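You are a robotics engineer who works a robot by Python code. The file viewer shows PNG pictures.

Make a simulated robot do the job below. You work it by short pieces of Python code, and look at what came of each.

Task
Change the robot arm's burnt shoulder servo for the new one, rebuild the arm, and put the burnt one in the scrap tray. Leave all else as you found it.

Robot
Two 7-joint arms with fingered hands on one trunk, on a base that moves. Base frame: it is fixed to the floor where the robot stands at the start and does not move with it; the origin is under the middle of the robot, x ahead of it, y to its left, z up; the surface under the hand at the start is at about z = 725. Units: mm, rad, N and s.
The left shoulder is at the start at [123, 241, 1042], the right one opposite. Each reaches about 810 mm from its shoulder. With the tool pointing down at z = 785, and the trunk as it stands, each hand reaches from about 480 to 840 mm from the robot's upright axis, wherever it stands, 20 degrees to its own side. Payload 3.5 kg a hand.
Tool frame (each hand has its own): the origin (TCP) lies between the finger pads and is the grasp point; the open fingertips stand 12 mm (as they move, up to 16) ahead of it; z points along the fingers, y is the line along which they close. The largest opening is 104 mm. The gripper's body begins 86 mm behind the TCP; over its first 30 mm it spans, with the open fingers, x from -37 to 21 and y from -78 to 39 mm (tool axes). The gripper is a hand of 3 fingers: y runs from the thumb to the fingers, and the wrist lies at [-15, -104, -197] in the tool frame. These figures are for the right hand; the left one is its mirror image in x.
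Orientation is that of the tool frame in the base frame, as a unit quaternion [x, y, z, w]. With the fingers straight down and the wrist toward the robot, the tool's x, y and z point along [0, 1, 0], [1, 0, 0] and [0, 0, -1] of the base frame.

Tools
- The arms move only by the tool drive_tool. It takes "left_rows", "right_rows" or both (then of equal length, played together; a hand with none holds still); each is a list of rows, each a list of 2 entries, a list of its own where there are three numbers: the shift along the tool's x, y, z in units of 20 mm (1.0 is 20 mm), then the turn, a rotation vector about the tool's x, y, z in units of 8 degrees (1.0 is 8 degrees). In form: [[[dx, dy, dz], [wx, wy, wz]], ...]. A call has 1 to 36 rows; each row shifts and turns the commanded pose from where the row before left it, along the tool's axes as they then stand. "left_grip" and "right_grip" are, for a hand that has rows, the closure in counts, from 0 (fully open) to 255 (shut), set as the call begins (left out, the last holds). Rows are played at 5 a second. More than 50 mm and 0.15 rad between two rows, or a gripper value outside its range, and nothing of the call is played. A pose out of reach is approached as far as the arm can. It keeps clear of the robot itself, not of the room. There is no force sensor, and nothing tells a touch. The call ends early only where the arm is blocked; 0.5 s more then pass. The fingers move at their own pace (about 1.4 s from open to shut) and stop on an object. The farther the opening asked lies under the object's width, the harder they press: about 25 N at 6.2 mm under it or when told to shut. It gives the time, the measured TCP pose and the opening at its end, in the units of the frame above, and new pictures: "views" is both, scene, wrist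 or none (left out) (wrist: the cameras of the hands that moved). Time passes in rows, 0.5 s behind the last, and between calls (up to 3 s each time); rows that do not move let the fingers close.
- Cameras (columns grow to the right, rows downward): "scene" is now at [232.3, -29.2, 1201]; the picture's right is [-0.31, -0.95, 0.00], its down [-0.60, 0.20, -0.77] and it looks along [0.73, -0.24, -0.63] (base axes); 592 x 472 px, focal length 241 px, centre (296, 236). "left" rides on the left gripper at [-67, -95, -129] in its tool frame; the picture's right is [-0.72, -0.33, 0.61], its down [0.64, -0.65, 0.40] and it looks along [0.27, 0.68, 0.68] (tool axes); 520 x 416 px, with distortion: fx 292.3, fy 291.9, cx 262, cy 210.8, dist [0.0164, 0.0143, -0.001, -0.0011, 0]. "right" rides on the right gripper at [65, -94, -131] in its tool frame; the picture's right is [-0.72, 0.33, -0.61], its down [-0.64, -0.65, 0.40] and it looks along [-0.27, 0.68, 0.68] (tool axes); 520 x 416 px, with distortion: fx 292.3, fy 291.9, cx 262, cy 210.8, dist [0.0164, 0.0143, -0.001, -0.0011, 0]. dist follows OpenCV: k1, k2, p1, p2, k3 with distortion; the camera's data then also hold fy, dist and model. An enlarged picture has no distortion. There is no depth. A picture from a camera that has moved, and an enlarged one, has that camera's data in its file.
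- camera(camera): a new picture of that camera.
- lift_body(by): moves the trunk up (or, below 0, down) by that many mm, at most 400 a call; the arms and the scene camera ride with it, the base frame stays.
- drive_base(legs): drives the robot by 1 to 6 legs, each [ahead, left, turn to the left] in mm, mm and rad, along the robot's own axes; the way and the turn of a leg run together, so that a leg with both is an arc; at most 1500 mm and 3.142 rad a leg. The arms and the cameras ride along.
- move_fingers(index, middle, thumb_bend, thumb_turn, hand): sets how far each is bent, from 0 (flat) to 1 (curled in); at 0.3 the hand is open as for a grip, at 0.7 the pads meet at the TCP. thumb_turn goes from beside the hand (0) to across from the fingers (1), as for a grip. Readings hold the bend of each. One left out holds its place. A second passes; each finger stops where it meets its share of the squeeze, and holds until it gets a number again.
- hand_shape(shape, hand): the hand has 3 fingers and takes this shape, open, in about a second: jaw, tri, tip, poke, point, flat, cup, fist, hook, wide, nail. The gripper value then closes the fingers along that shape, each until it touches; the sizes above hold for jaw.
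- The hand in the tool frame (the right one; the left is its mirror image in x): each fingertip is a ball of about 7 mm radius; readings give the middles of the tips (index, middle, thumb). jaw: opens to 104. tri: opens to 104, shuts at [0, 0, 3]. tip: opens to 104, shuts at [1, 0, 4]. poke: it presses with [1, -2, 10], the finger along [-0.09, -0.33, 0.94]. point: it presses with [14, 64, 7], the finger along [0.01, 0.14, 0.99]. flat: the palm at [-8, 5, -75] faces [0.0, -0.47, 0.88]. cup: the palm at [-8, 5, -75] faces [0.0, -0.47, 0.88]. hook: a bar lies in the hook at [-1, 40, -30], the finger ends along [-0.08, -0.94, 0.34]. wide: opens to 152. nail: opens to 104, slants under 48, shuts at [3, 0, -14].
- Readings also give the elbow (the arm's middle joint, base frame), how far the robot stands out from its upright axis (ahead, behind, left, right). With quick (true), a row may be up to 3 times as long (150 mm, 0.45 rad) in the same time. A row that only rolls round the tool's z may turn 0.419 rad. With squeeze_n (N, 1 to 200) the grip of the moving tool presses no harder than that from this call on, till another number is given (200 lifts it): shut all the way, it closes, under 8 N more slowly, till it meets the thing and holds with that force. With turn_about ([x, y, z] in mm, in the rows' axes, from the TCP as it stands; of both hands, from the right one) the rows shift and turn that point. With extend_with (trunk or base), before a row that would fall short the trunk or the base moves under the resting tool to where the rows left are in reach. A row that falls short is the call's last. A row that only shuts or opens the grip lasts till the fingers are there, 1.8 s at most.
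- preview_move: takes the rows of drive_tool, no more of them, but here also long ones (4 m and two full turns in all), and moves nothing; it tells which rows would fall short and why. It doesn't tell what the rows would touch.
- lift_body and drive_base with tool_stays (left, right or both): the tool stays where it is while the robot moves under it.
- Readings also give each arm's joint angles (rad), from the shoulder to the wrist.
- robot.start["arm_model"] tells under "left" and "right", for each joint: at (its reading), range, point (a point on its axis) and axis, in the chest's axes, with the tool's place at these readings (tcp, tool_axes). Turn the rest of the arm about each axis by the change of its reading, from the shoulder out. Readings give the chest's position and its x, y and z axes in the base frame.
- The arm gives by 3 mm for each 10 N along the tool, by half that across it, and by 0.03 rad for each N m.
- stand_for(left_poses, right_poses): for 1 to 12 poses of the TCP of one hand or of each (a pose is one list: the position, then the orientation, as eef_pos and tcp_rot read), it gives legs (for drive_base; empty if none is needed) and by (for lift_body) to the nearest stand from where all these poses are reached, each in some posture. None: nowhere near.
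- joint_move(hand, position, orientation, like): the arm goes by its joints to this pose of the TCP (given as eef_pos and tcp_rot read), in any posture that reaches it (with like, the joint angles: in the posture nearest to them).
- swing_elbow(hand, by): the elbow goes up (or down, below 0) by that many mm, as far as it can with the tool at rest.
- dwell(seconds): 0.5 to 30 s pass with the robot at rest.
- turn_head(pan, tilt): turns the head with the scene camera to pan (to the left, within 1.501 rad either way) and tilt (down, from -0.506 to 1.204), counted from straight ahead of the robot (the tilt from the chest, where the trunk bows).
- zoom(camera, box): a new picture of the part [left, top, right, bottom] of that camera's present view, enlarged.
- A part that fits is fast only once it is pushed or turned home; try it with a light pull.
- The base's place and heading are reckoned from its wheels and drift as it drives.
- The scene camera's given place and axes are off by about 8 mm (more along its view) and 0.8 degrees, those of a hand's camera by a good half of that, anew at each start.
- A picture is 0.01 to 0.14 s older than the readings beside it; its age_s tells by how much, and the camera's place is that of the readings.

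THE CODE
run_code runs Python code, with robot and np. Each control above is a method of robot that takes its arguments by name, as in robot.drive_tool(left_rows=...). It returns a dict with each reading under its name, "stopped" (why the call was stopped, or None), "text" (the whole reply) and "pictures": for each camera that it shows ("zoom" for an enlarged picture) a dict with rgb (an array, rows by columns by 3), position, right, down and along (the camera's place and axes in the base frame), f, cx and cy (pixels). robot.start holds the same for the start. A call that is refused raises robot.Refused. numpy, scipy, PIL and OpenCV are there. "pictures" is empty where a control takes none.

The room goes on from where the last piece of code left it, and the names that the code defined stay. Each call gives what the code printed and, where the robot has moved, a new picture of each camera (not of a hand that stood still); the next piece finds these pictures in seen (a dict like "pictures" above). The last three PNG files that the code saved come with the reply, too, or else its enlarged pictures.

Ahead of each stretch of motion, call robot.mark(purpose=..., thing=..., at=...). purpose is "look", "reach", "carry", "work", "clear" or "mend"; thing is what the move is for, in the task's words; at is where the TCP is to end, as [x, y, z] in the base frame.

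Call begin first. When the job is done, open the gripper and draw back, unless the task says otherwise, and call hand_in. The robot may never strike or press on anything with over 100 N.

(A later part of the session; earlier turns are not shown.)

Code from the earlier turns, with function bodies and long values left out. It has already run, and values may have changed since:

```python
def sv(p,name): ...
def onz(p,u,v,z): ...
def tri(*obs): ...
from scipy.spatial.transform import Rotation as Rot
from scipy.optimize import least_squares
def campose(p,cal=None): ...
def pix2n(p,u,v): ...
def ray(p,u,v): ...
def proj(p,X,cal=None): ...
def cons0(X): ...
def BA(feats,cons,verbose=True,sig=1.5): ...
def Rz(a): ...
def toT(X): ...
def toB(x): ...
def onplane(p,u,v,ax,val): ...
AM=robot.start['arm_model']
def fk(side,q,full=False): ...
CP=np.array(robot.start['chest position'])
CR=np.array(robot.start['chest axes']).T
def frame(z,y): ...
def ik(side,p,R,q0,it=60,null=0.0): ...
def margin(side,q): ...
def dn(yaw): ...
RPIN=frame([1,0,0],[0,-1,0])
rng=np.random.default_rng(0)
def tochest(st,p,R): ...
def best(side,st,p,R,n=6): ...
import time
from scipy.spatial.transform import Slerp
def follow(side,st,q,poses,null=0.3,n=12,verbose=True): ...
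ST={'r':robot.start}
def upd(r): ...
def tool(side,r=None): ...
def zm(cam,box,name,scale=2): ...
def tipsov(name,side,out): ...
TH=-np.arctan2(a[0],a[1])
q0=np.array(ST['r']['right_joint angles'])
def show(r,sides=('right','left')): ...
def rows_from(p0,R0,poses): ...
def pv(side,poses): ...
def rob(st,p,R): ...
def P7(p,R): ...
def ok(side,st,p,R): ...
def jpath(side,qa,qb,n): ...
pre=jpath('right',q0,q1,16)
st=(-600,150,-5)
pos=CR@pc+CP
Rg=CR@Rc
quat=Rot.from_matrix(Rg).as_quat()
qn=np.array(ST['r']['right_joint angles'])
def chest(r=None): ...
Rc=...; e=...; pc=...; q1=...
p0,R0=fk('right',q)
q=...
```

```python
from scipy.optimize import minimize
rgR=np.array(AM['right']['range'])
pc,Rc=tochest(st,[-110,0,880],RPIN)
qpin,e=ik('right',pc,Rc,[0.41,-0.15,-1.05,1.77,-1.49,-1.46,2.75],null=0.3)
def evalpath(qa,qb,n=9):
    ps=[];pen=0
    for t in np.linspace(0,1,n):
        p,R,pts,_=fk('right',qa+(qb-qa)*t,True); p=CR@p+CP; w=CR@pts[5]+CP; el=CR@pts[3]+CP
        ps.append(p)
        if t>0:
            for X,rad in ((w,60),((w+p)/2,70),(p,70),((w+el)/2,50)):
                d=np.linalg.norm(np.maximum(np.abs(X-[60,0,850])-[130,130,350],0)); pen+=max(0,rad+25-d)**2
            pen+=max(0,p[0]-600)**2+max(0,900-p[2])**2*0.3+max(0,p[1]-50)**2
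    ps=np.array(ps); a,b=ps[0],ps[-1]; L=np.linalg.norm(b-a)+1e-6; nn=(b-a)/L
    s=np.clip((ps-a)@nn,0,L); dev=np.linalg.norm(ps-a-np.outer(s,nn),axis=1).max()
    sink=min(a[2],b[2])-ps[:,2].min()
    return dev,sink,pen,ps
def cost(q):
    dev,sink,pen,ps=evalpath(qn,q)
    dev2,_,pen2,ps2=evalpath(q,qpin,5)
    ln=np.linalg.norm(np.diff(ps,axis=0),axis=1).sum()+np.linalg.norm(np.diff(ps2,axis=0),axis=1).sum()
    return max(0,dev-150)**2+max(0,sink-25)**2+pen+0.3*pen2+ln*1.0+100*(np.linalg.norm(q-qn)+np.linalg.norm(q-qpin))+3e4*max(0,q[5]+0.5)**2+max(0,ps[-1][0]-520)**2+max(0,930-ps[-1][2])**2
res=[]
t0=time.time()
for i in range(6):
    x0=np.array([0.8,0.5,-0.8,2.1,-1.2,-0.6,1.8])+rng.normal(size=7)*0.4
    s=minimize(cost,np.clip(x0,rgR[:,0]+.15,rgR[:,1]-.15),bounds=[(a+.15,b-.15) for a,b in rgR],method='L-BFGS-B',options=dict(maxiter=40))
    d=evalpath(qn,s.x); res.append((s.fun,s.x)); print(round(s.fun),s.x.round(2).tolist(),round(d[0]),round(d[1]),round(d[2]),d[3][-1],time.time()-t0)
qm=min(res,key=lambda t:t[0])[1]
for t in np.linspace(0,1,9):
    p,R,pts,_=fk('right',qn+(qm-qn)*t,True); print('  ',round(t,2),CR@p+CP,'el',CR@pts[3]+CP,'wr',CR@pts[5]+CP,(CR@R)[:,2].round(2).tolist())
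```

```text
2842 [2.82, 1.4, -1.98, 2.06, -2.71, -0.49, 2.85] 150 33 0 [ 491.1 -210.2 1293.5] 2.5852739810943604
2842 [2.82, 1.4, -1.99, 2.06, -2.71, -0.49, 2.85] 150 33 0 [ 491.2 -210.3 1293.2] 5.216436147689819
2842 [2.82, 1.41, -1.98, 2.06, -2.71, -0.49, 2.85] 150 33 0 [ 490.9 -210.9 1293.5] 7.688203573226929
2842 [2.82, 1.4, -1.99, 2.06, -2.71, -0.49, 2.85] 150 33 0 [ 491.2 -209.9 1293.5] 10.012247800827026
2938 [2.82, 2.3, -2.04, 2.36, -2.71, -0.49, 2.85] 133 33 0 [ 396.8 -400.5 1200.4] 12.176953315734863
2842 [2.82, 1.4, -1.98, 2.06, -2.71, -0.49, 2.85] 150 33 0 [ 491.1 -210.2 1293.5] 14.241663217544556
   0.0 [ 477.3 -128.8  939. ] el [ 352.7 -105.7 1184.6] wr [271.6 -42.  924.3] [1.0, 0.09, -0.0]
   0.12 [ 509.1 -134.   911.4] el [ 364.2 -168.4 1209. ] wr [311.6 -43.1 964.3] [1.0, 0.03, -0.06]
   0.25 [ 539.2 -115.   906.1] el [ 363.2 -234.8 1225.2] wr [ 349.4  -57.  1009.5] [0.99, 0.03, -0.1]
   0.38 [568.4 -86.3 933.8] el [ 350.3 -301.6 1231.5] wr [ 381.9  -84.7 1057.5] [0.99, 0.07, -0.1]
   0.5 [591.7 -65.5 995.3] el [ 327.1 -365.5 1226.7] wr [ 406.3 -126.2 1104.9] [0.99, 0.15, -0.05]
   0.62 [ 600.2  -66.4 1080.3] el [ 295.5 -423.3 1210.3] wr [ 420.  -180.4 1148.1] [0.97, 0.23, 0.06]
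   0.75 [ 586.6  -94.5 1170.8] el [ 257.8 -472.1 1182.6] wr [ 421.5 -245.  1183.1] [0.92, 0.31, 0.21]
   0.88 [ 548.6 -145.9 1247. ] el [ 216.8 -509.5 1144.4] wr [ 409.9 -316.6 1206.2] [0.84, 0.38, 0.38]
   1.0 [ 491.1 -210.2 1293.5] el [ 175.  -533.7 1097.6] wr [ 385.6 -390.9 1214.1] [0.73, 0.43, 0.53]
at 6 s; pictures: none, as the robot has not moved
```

```python
def fkb(side,Q):
    m=AM[side]; N=len(Q); R=np.tile(np.eye(3),(N,1,1)); t=np.zeros((N,3)); pts=[]
    for i in range(7):
        p=np.array(m['point'][i]); ax=np.array(m['axis'][i]); ax=ax/np.linalg.norm(ax)
        pts.append(R@p+t); Ri=Rot.from_rotvec(np.outer(Q[:,i]-m['at'][i],ax)).as_matrix()
        t=np.einsum('nij,nj->ni',R,p-Ri@p)+t; R=R@Ri
    T=np.array(m['tool_axes']).T; U,_,Vt=np.linalg.svd(T); T=U@Vt
    return (R@np.array(m['tcp'])+t)@CR.T+CP,CR@R@T,np.array(pts).transpose(1,0,2)@CR.T+CP
pc,Rc=tochest(st,[-105,0,900],RPIN)
qpin,e=ik('right',pc,Rc,[0.41,-0.15,-1.05,1.77,-1.49,-1.46,2.75],null=0.3); print(qpin.round(2).tolist(),CR@pc+CP)
N=16
def resid(x):
    Q=np.vstack([qn,x.reshape(-1,7),qpin]); p,R,pts=fkb('right',Q); w=pts[:,5]; el=pts[:,3]
    r=[np.diff(p,axis=0).ravel()/60,Rot.from_matrix(R[1:]@R[:-1].transpose(0,2,1)).as_rotvec().ravel()*1.5,np.diff(Q,axis=0).ravel()*1.0,np.diff(Q,2,axis=0).ravel()*2]
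    for X,rad in ((w,60),((w+p)/2,70),(p,70),((w+el)/2,50)):
        d=np.linalg.norm(np.maximum(np.abs(X-[60,0,850])-[130,130,350],0),axis=1); r.append(np.maximum(0,rad+25-d)/20)
    r+=[np.maximum(0,p[:,0]-600)/20,np.maximum(0,895-p[:,2])/20]
    r.append(np.maximum(0,0.12-np.minimum(Q-rgR[:,0],rgR[:,1]-Q))[1:-1].ravel()*20)
    return np.concatenate(r)
sols=[]
for mid in ([1.2,0.8,-1.0,2.1,-1.5,0.2,2.2],[1.8,0.5,-1.6,2.0,-1.2,0.8,2.0],[0.5,0.4,-0.6,2.1,-1.5,0,2.2]):
    x0=np.vstack([np.linspace(qn,mid,N//2+1)[1:],np.linspace(mid,qpin,N//2+1)[1:-1]]).ravel()
    s=least_squares(resid,x0,max_nfev=40); sols.append((s.cost,s.x)); print(s.cost)
Q=np.vstack([qn,min(sols,key=lambda t:t[0])[1].reshape(-1,7),qpin]); p,R,pts=fkb('right',Q)
for i in range(len(Q)): print(Q[i].round(2).tolist(),p[i],'el',pts[i,3],R[i][:,2].round(2).tolist())
path=list(zip(p[1:],R[1:]))
tail=[rob(st,*x) for x in [([-36,0,845],RPIN),([-70,0,816],RPIN),([-80,0,845],RPIN),([33,-190,830],dn(0)),([33,-190,757],dn(0)),([0,0,890],dn(90))]]
print(pv('right',path)['text'][:300]); print(pv('right',path+tail)['text'][:300])
```

```text
[0.29, -0.07, -0.87, 2.16, -1.52, -1.43, 2.5] [ 506.2 -106.3  900. ]
6.536417419015641
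6.536417413267582
6.536417424053662
[2.49, -0.4, -2.42, 2.36, -1.8, 1.97, 1.63] [ 477.3 -128.8  939. ] el [ 352.7 -105.7 1184.6] [1.0, 0.09, -0.0]
[2.5, -0.17, -2.23, 2.34, -1.79, 1.86, 1.68] [ 482.5 -125.9  932.9] el [ 368.  -166.5 1202.3] [1.0, 0.01, -0.08]
[2.47, 0.06, -2.07, 2.33, -1.78, 1.74, 1.73] [ 487.  -121.7  928.5] el [ 377.3 -233.6 1204.7] [0.98, -0.04, -0.19]
[2.42, 0.29, -1.93, 2.32, -1.76, 1.59, 1.77] [ 491.1 -117.3  924.5] el [ 378.8 -302.1 1190.2] [0.95, -0.05, -0.31]
[2.33, 0.52, -1.8, 2.32, -1.75, 1.43, 1.82] [ 495.1 -112.8  920.9] el [ 370.7 -365.8 1161. ] [0.91, -0.02, -0.42]
[2.21, 0.73, -1.68, 2.31, -1.72, 1.23, 1.87] [ 499.  -108.6  917.8] el [ 352.6 -419.7 1122.3] [0.86, 0.05, -0.51]
[2.05, 0.91, -1.58, 2.31, -1.7, 1.0, 1.93] [ 502.7 -104.7  915.1] el [ 326.3 -460.6 1081.7] [0.81, 0.14, -0.57]
[1.87, 1.05, -1.48, 2.31, -1.67, 0.74, 1.99] [ 506.1 -101.5  913.1] el [ 296.3 -488.2 1045.7] [0.77, 0.24, -0.59]
[1.66, 1.15, -1.4, 2.31, -1.64, 0.46, 2.05] [509.1 -99.  911.6] el [ 268.5 -504.4 1016.6] [0.74, 0.35, -0.57]
[1.43, 1.2, -1.32, 2.3, -1.61, 0.16, 2.12] [511.8 -97.1 910.4] el [ 247.5 -511.6  992.1] [0.72, 0.44, -0.53]
[1.2, 1.2, -1.25, 2.29, -1.58, -0.14, 2.18] [514.  -96.  909.4] el [ 234.6 -511.2  965.9] [0.72, 0.53, -0.45]
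[0.98, 1.13, -1.19, 2.27, -1.56, -0.43, 2.25] [515.7 -95.8 908.4] el [ 227.  -502.2  931.6] [0.74, 0.58, -0.35]
[0.78, 1.01, -1.13, 2.25, -1.53, -0.69, 2.31] [516.4 -96.7 907.4] el [ 219.2 -481.4  886.6] [0.77, 0.6, -0.22]
[0.62, 0.82, -1.07, 2.23, -1.52, -0.92, 2.37] [516.  -99.  906.2] el [ 206.4 -444.   834.4] [0.83, 0.55, -0.1]
[0.48, 0.58, -1.01, 2.21, -1.51, -1.11, 2.42] [ 514.8 -102.   904.7] el [ 187.1 -385.9  784.6] [0.89, 0.45, 0.0]
[0.38, 0.29, -0.94, 2.18, -1.51, -1.28, 2.46] [ 512.6 -105.1  903. ] el [ 164.  -304.7  749.3] [0.96, 0.29, 0.05]
[0.29, -0.07, -0.87, 2.16, -1.52, -1.43, 2.5] [ 506.2 -106.3  900. ] el [ 139.6 -199.1  742.8] [1.0, 0.09, -0.0]
every row is in reach
right fingertips at the last pose, as now bent (base frame): [[515.0, -163.0, 906.0], [516.0, -164.0, 889.0], [503.0, -47.0, 900.0]]
every row is in reach
right fingertips at the last pose, as now bent (base frame): [[600.0, -39.0, 887.0], [617.0, -37.0, 886.0], [616.0, -155.0, 888.0]]
at 6 s; pictures: scene
```

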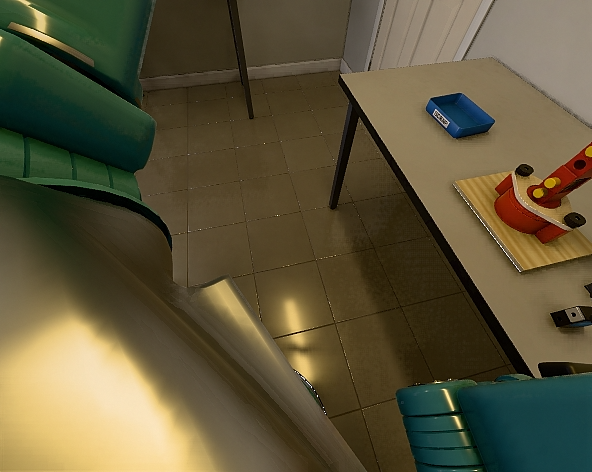

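```python
print(pv('right',tail)['text'][:400])
print(pv('right',tail[:3])['text'][:400])
for k in range(1,7): print(k,pv('right',path+tail[:k])['text'][:100].split('\n')[0])
```

```text
right hand would fall short: row 2, 3, 4, 5, 6 (row 2: joint 3, 6 at its end (1 is at the shoulder); short by 44.0 mm and 0.0 rad; another posture of the arm reaches the last pose; with extend_with the robot looks for a place from which the rows are in reach)
right fingertips at the last pose, as now bent (base frame): [[600.0, -39.0, 887.0], [617.0, -37.0, 886.0], [616.0, -155.0, 888.0]]
right hand would fall short: row 2, 3 (row 2: joint 3, 6 at its end (1 is at the shoulder); short by 44.0 mm and 0.0 rad; another posture of the arm reaches the last pose; with extend_with the robot looks for a place from which the rows are in reach)
right fingertips at the last pose, as now bent (base frame): [[540.0, -161.0, 851.0], [541.0, -162.0, 834.0], [528.0, -44.0, 845.0]]
1 every row is in reach
2 every row is in reach
3 every row is in reach
4 every row is in reach
5 every row is in reach
6 every row is in reach
at 6 s; pictures: scene
```

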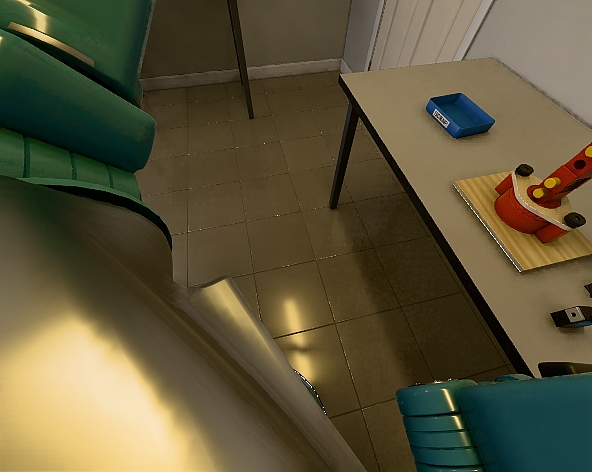

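```python
CMD={'right':(pos.copy(),Rg.copy()),'left':tool('left',robot.start)}
def resample(p0,R0,poses,step=40,ang=0.13,ease=False):
    Ps=[np.array(p0,float)]+[np.array(p,float) for p,R in poses]; Rs=Rot.from_matrix([R0]+[R for p,R in poses])
    seg=[max(np.linalg.norm(Ps[i+1]-Ps[i])/step,(Rs[i].inv()*Rs[i+1]).magnitude()/ang,1e-6) for i in range(len(poses))]
    s=np.r_[0,np.cumsum(seg)]; L=s[-1]
    if ease and L>2:
        n=int(np.ceil(L))+2; w=np.ones(n); w[0]=w[-1]=0.35; w[1]=w[-2]=0.7
        while L/w.sum()>1: 
            w=np.r_[w[:2],1,w[2:]]
        ts=np.cumsum(w)/w.sum()*L
    else:
        n=max(1,int(np.ceil(L-1e-6))); ts=np.linspace(0,L,n+1)[1:]
    ts=np.clip(ts,0,L); sl=Slerp(s,Rs); Ps=np.array(Ps)
    return [(np.array([np.interp(t,s,Ps[:,k]) for k in range(3)]),sl(t).as_matrix()) for t in ts]
def play(side,pp,grip=None,sq=None,check=True,quiet=False):
    p0,R0=CMD[side]; rows=rows_from(p0,R0,pp)
    assert len(rows)<=36,len(rows)
    if check:
        t=robot.preview_move(**{side+'_rows':rows})['text']
        if 'every row is in reach' not in t: print('NOT PLAYED',t); return None
    kw={side+'_rows':rows}
    if grip is not None: kw[side+'_grip']=int(grip)
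    if sq is not None: kw['squeeze_n']=sq
    r=upd(robot.drive_tool(**kw)); CMD[side]=(pp[-1][0].copy(),pp[-1][1].copy())
    if not quiet:
        show(r,(side,)); t,R=tool(side)
        print('   rows',len(rows),'meas-cmd (T axes)',((t-CMD[side][0])@Rz(TH)).round(2).tolist(),'deg',np.degrees(Rot.from_matrix(R@CMD[side][1].T).as_rotvec()@Rz(TH)).round(2).tolist())
    if r['stopped']: print('STOPPED',r['text'])
    return r
pp=resample(*CMD['right'],path,ang=0.12)
print(len(pp)); print(pv('right',pp)['text'][:50], pv('right',pp+tail)['text'][:200])
if 'every row' in pv('right',pp+tail)['text']:
    robot.mark(purpose='mend',thing='elbow posture for the upper shoulder pin',at=[float(x) for x in pp[-1][0]])
    r=play('right',pp,grip=170)
```

```text
53
refused the rows must be a list of 1 to 36 entries refused the rows must be a list of 1 to 36 entries
at 6 s; pictures: none, as the robot has not moved
```

```python
pp=resample(*CMD['right'],path,ang=0.146); print(len(pp))
k=len(pp)-30
print(pv('right',pp[1::2]+[pp[-1]]+tail)['text'][:100])
robot.mark(purpose='mend',thing='elbow posture for the upper shoulder pin',at=[float(x) for x in pp[-1][0]])
r=play('right',pp[:k],grip=170)
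if r is not None and not r['stopped']:
    t=pv('right',pp[k:]+tail)['text']; print(t[:200])
    if 'every row' in t: r=play('right',pp[k:])
```

```text
44
every row is in reach
right fingertips at the last pose, as now bent (base frame): [[600.0, -40.0, 8
t 9.7 stopped None base [1.8, -2.3, -0.002] chest [103.2, -1.1, 1049.5]
right T [-215.4 -223.7  918.3] z [0.763, 0.401, -0.508] y [-0.588, 0.104, -0.802] w 33.9 tips [[6.1, 23.9, 4.5], [-11.2, 24.4, 4.3], [-0.3, -25.1, 3.2]] 
   q [2.206, 0.716, -1.682, 2.316, -1.728, 1.25, 1.871] elbow [-214.7 -562.6 1121.3]
   rows 14 meas-cmd (T axes) [-0.6, -0.78, 0.33] deg [-0.04, 0.16, 0.05]
every row is in reach
right fingertips at the last pose, as now bent (base frame): [[604.0, -73.0, 886.0], [621.0, -72.0, 886.0], [614.0, -122.0, 887.0]]
t 16.1 stopped None base [1.8, -2.3, -0.002] chest [102.9, -0.5, 1047.9]
right T [-209.6 -217.7  899.3] z [0.868, 0.496, -0.003] y [0.496, -0.868, -0.002] w 33.9 tips [[6.1, 23.9, 4.5], [-11.2, 24.4, 4.3], [-0.3, -25.1, 3.2]] 
   q [0.492, 0.082, -1.028, 2.162, -1.396, -1.7, 2.525] elbow [-432.8 -469.7  749.4]
   rows 30 meas-cmd (T axes) [-0.45, -0.22, -0.7] deg [0.0, 0.18, -0.06]
at 16 s; pictures: scene, right
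```

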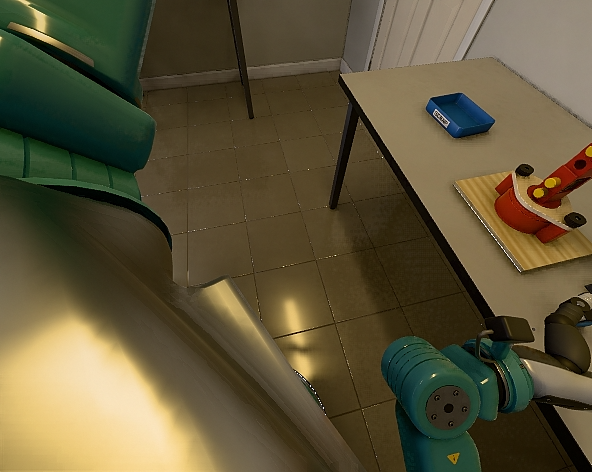

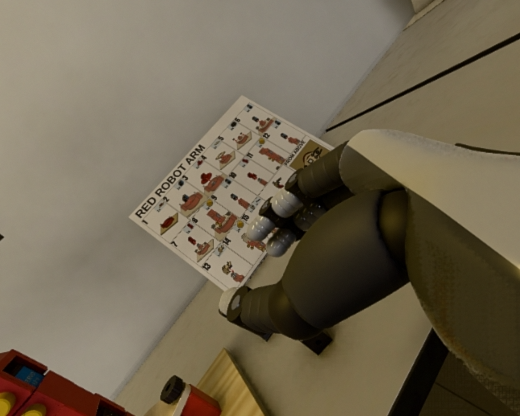

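```python
zm('right',[0,300,270,416],'E0'); zm('right',[110,80,340,300],'E1')
goal=toB([st[0],st[1],0])[:2]; b=np.array(ST['r']['robot x, y, heading']); th=TH+np.radians(st[2])-b[2]
d=Rz(-b[2])[:2,:2]@(goal-b[:2])
V=np.array([[np.sin(th),-(1-np.cos(th))],[1-np.cos(th),np.sin(th)]])/th
leg=np.linalg.solve(V,d); print(goal,leg,th)
robot.mark(purpose='reach',thing='upper shoulder pin',at=[float(x) for x in toB([-105,0,900])])
upd(robot.turn_head(pan=-0.15,tilt=0.72))
r=upd(robot.drive_base(legs=[[float(leg[0]),float(leg[1]),float(th)]])); show(r); print(r['stands out'])
```

```text
[305.7 391.3] [194.1 463.9] -0.5184476822102494
t 20.8 stopped None base [295.3, 389.4, -0.514] chest [385.3, 338.8, 1047.8]
right T [-114.7   -3.1  900.7] z [1.0, 0.004, -0.001] y [0.004, -1.0, 0.002] w 33.9 tips [[6.1, 23.9, 4.5], [-11.2, 24.4, 4.3], [-0.3, -25.1, 3.2]] 
   q [0.494, 0.084, -1.028, 2.161, -1.396, -1.698, 2.525] elbow [-430.8 -111.8  749.1]
left T [ -70.7  322.6 1212.8] z [0.0, 0.0, -1.0] y [0.997, -0.081, 0.0] w 103.8 tips [[-6.2, 57.7, 2.8], [11.2, 58.9, 3.8], [0.4, -58.6, 2.6]] 
   q [2.459, 0.63, -1.094, 1.456, 1.471, -2.011, 0.794] elbow [-249.7  516.6 1199.3]
[598.0, 240.0, 474.0, 317.0]
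at 21 s; pictures: scene, right, left, E0.png, E1.png
```

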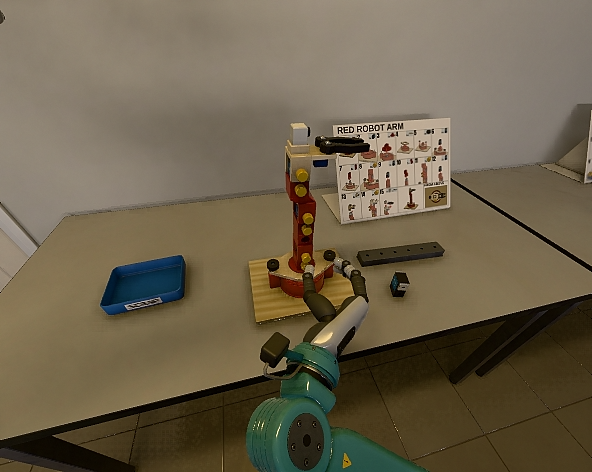

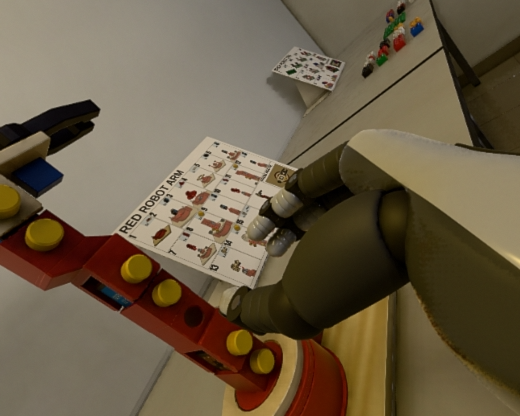

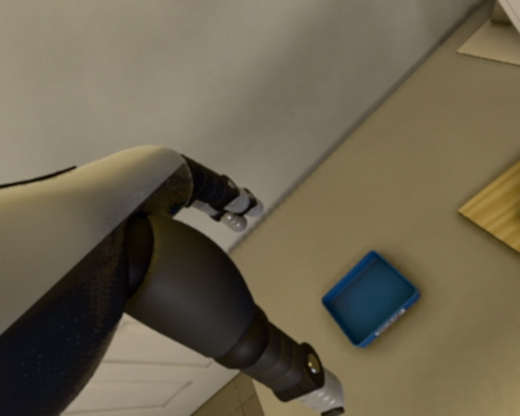

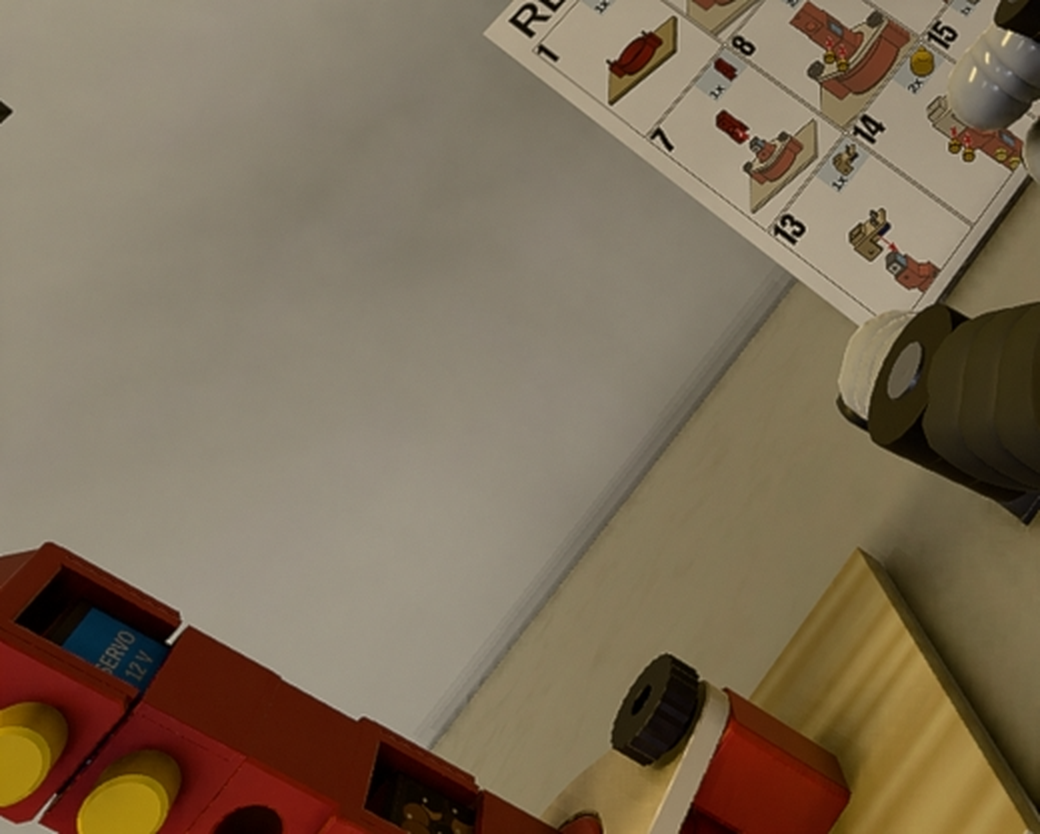

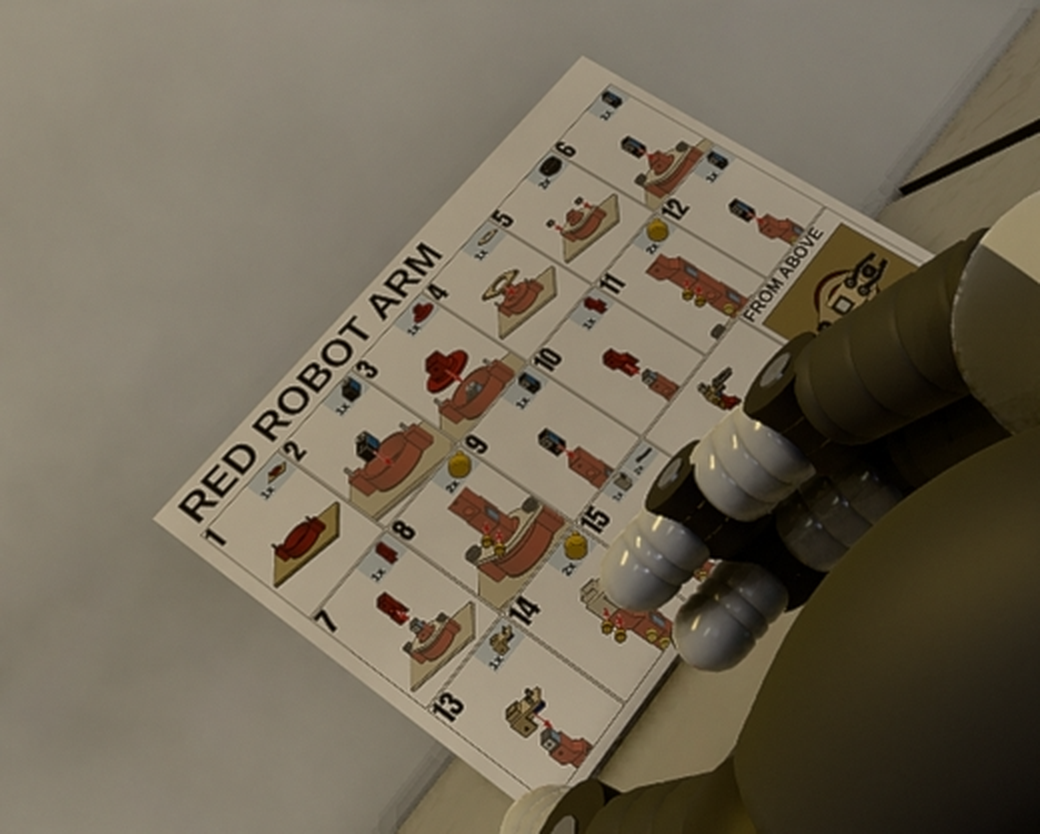

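```python
zm('scene',[240,225,370,329],'G0'); zm('scene',[265,115,385,211],'G1'); zm('scene',[350,230,450,310],'G2')
for s in ('right','left'):
    t,R=tool(s); c=seen[s]; print(s,((c['position']-t)@R).round(2).tolist(),(np.array([c['right'],c['down'],c['along']])@R).round(4).tolist())
```

```text
right [63.82, -94.37, -130.3] [[-0.7202, 0.3268, -0.6119], [-0.6399, -0.6538, 0.4038], [-0.2681, 0.6824, 0.68]]
left [-66.15, -95.85, -128.6] [[-0.7181, -0.3258, 0.615], [0.6418, -0.6518, 0.404], [0.2693, 0.6849, 0.6771]]
at 21 s; pictures: G0.png, G1.png, G2.png
```

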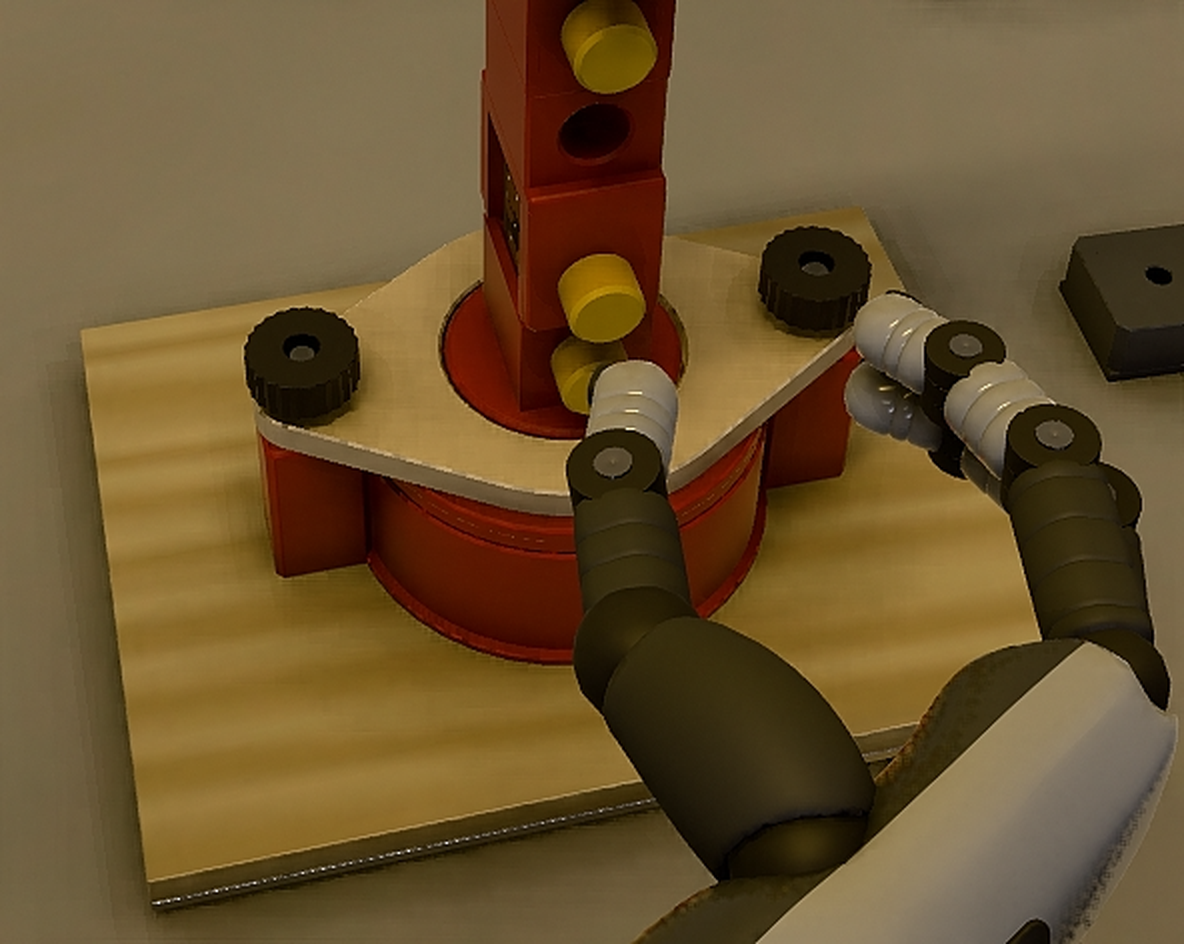

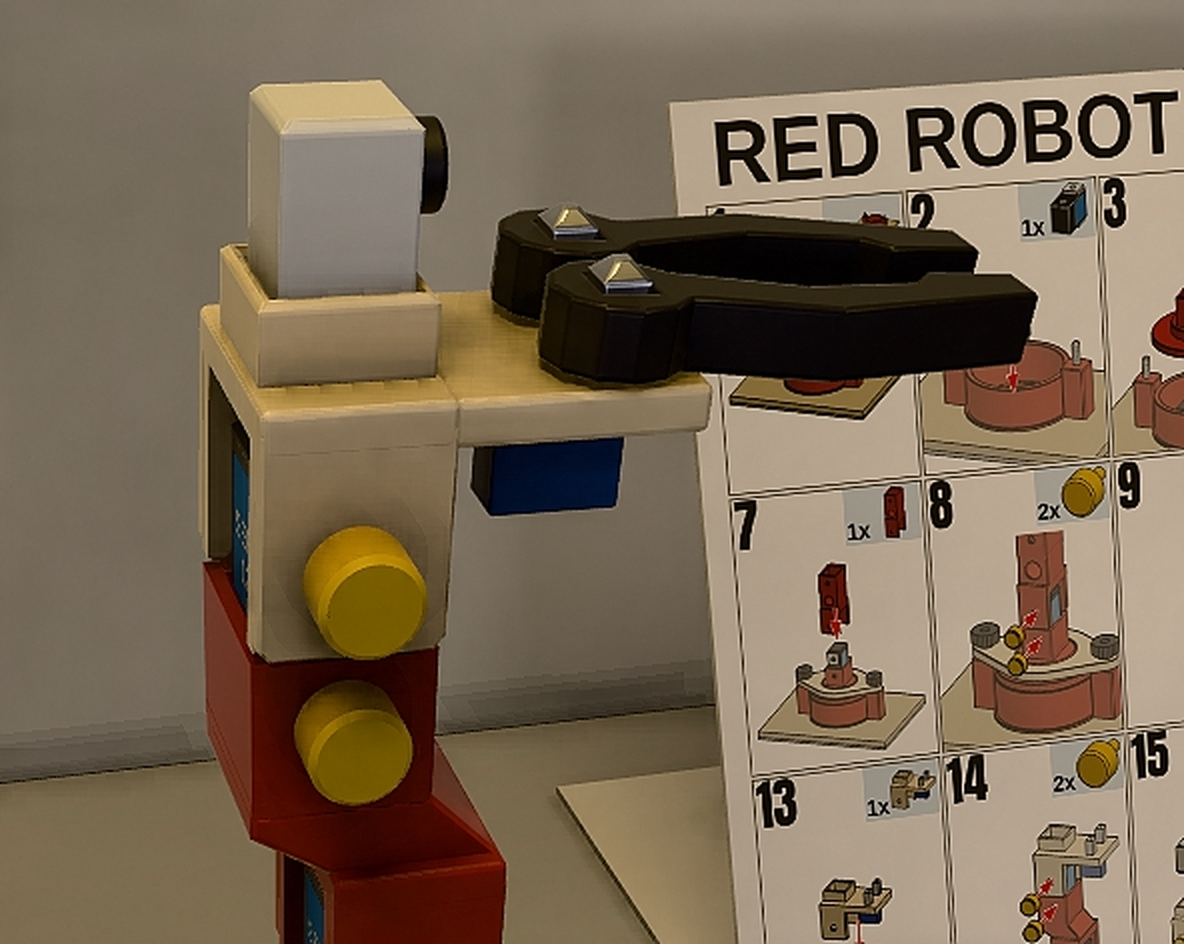

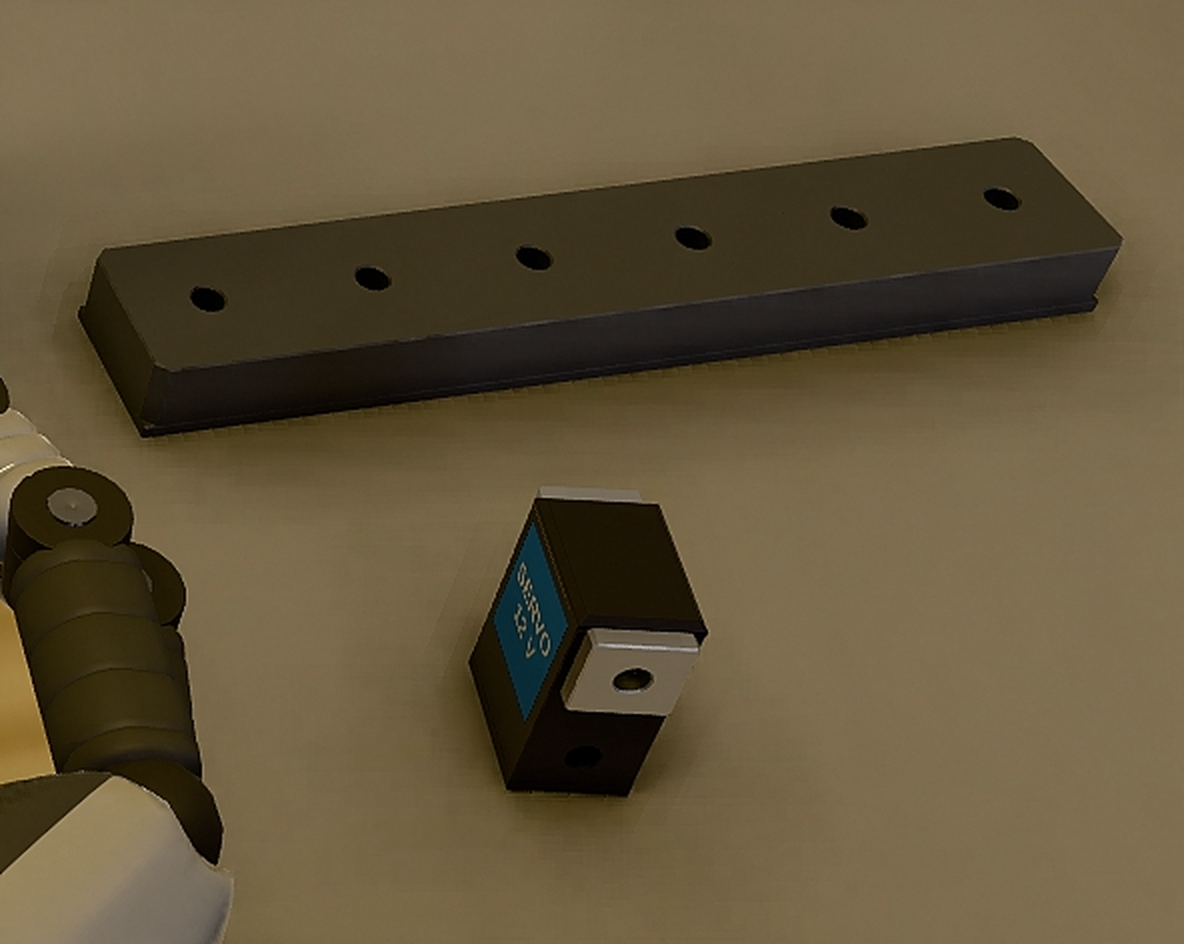

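```python
zm('right',[170,290,330,416],'H0'); zm('right',[0,150,200,320],'H1'); zm('scene',[90,240,200,328],'G3')
```

```text
at 21 s; pictures: H0.png, H1.png, G3.png
```

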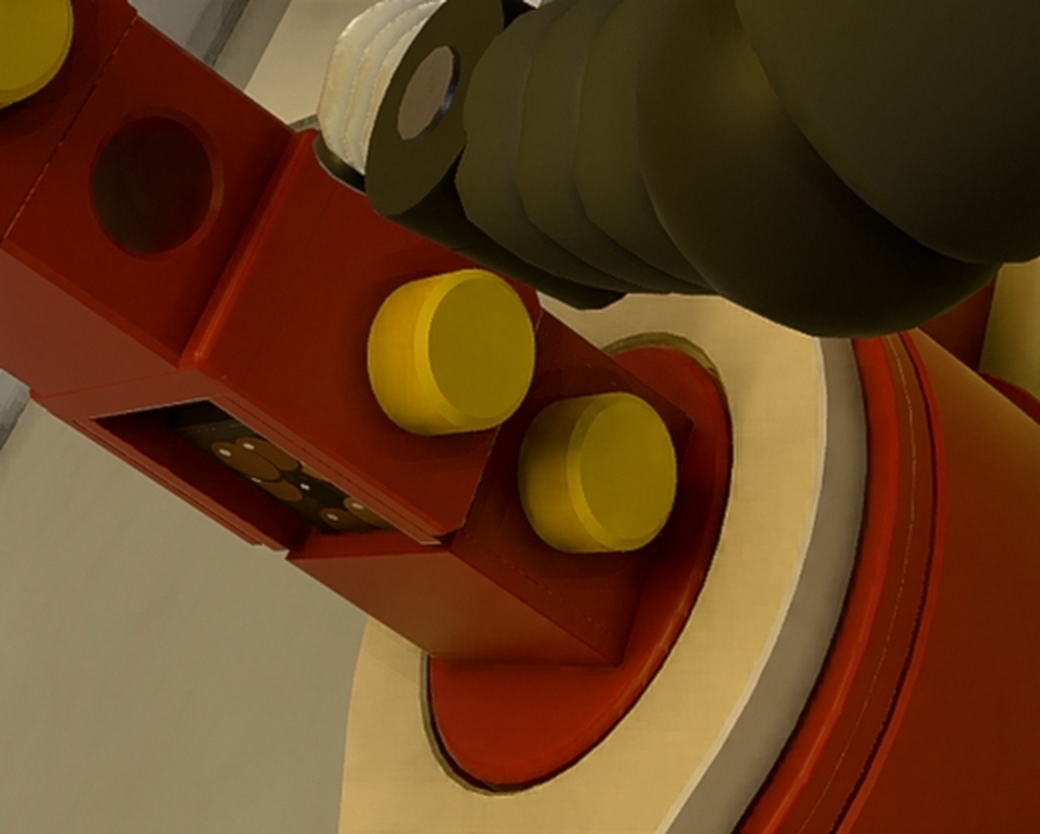

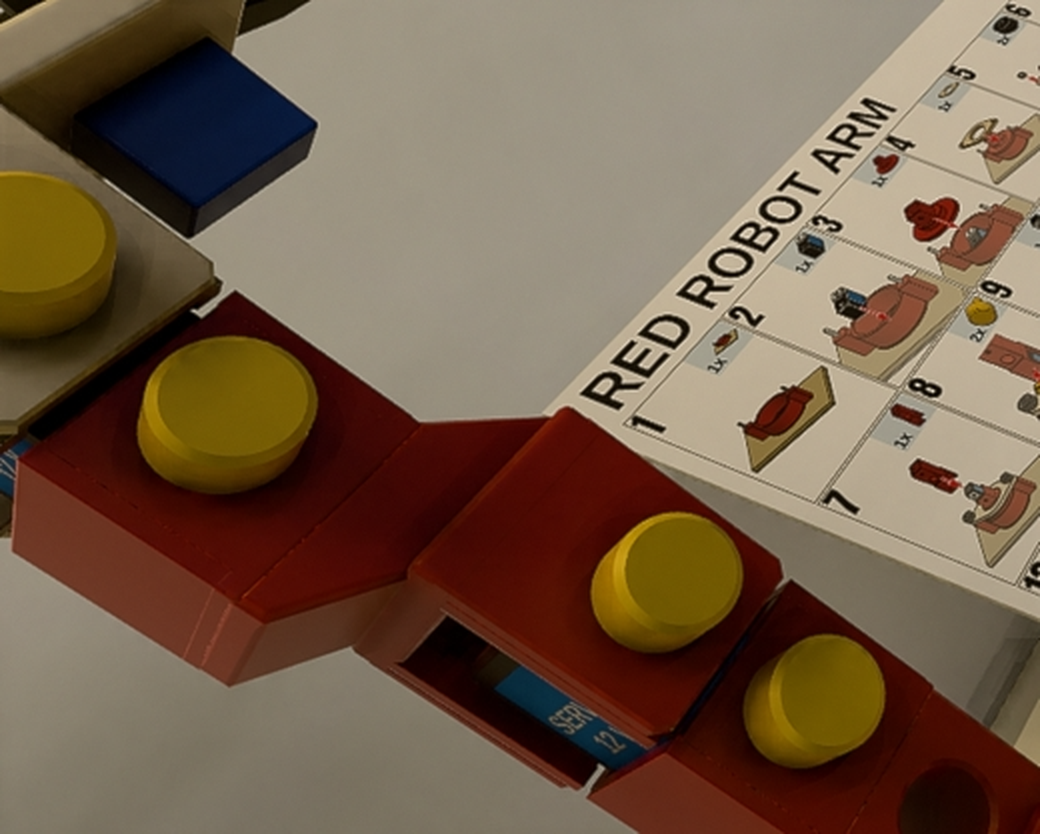

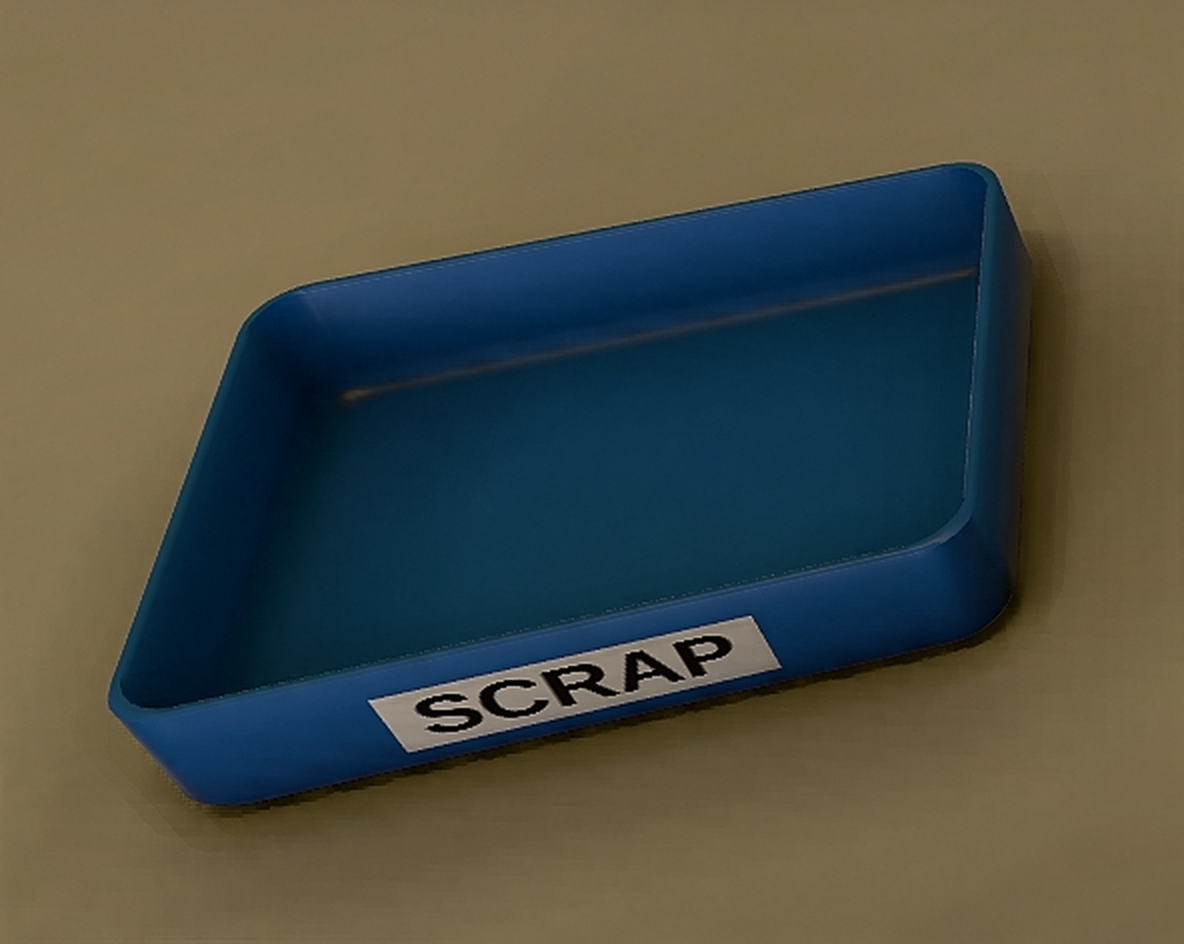

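```python
zm('right',[105,125,305,295],'H2'); zm('scene',[320,110,465,226],'G4'); zm('left',[320,190,520,350],'I0')
```

```text
at 21 s; pictures: H2.png, G4.png, I0.png
```

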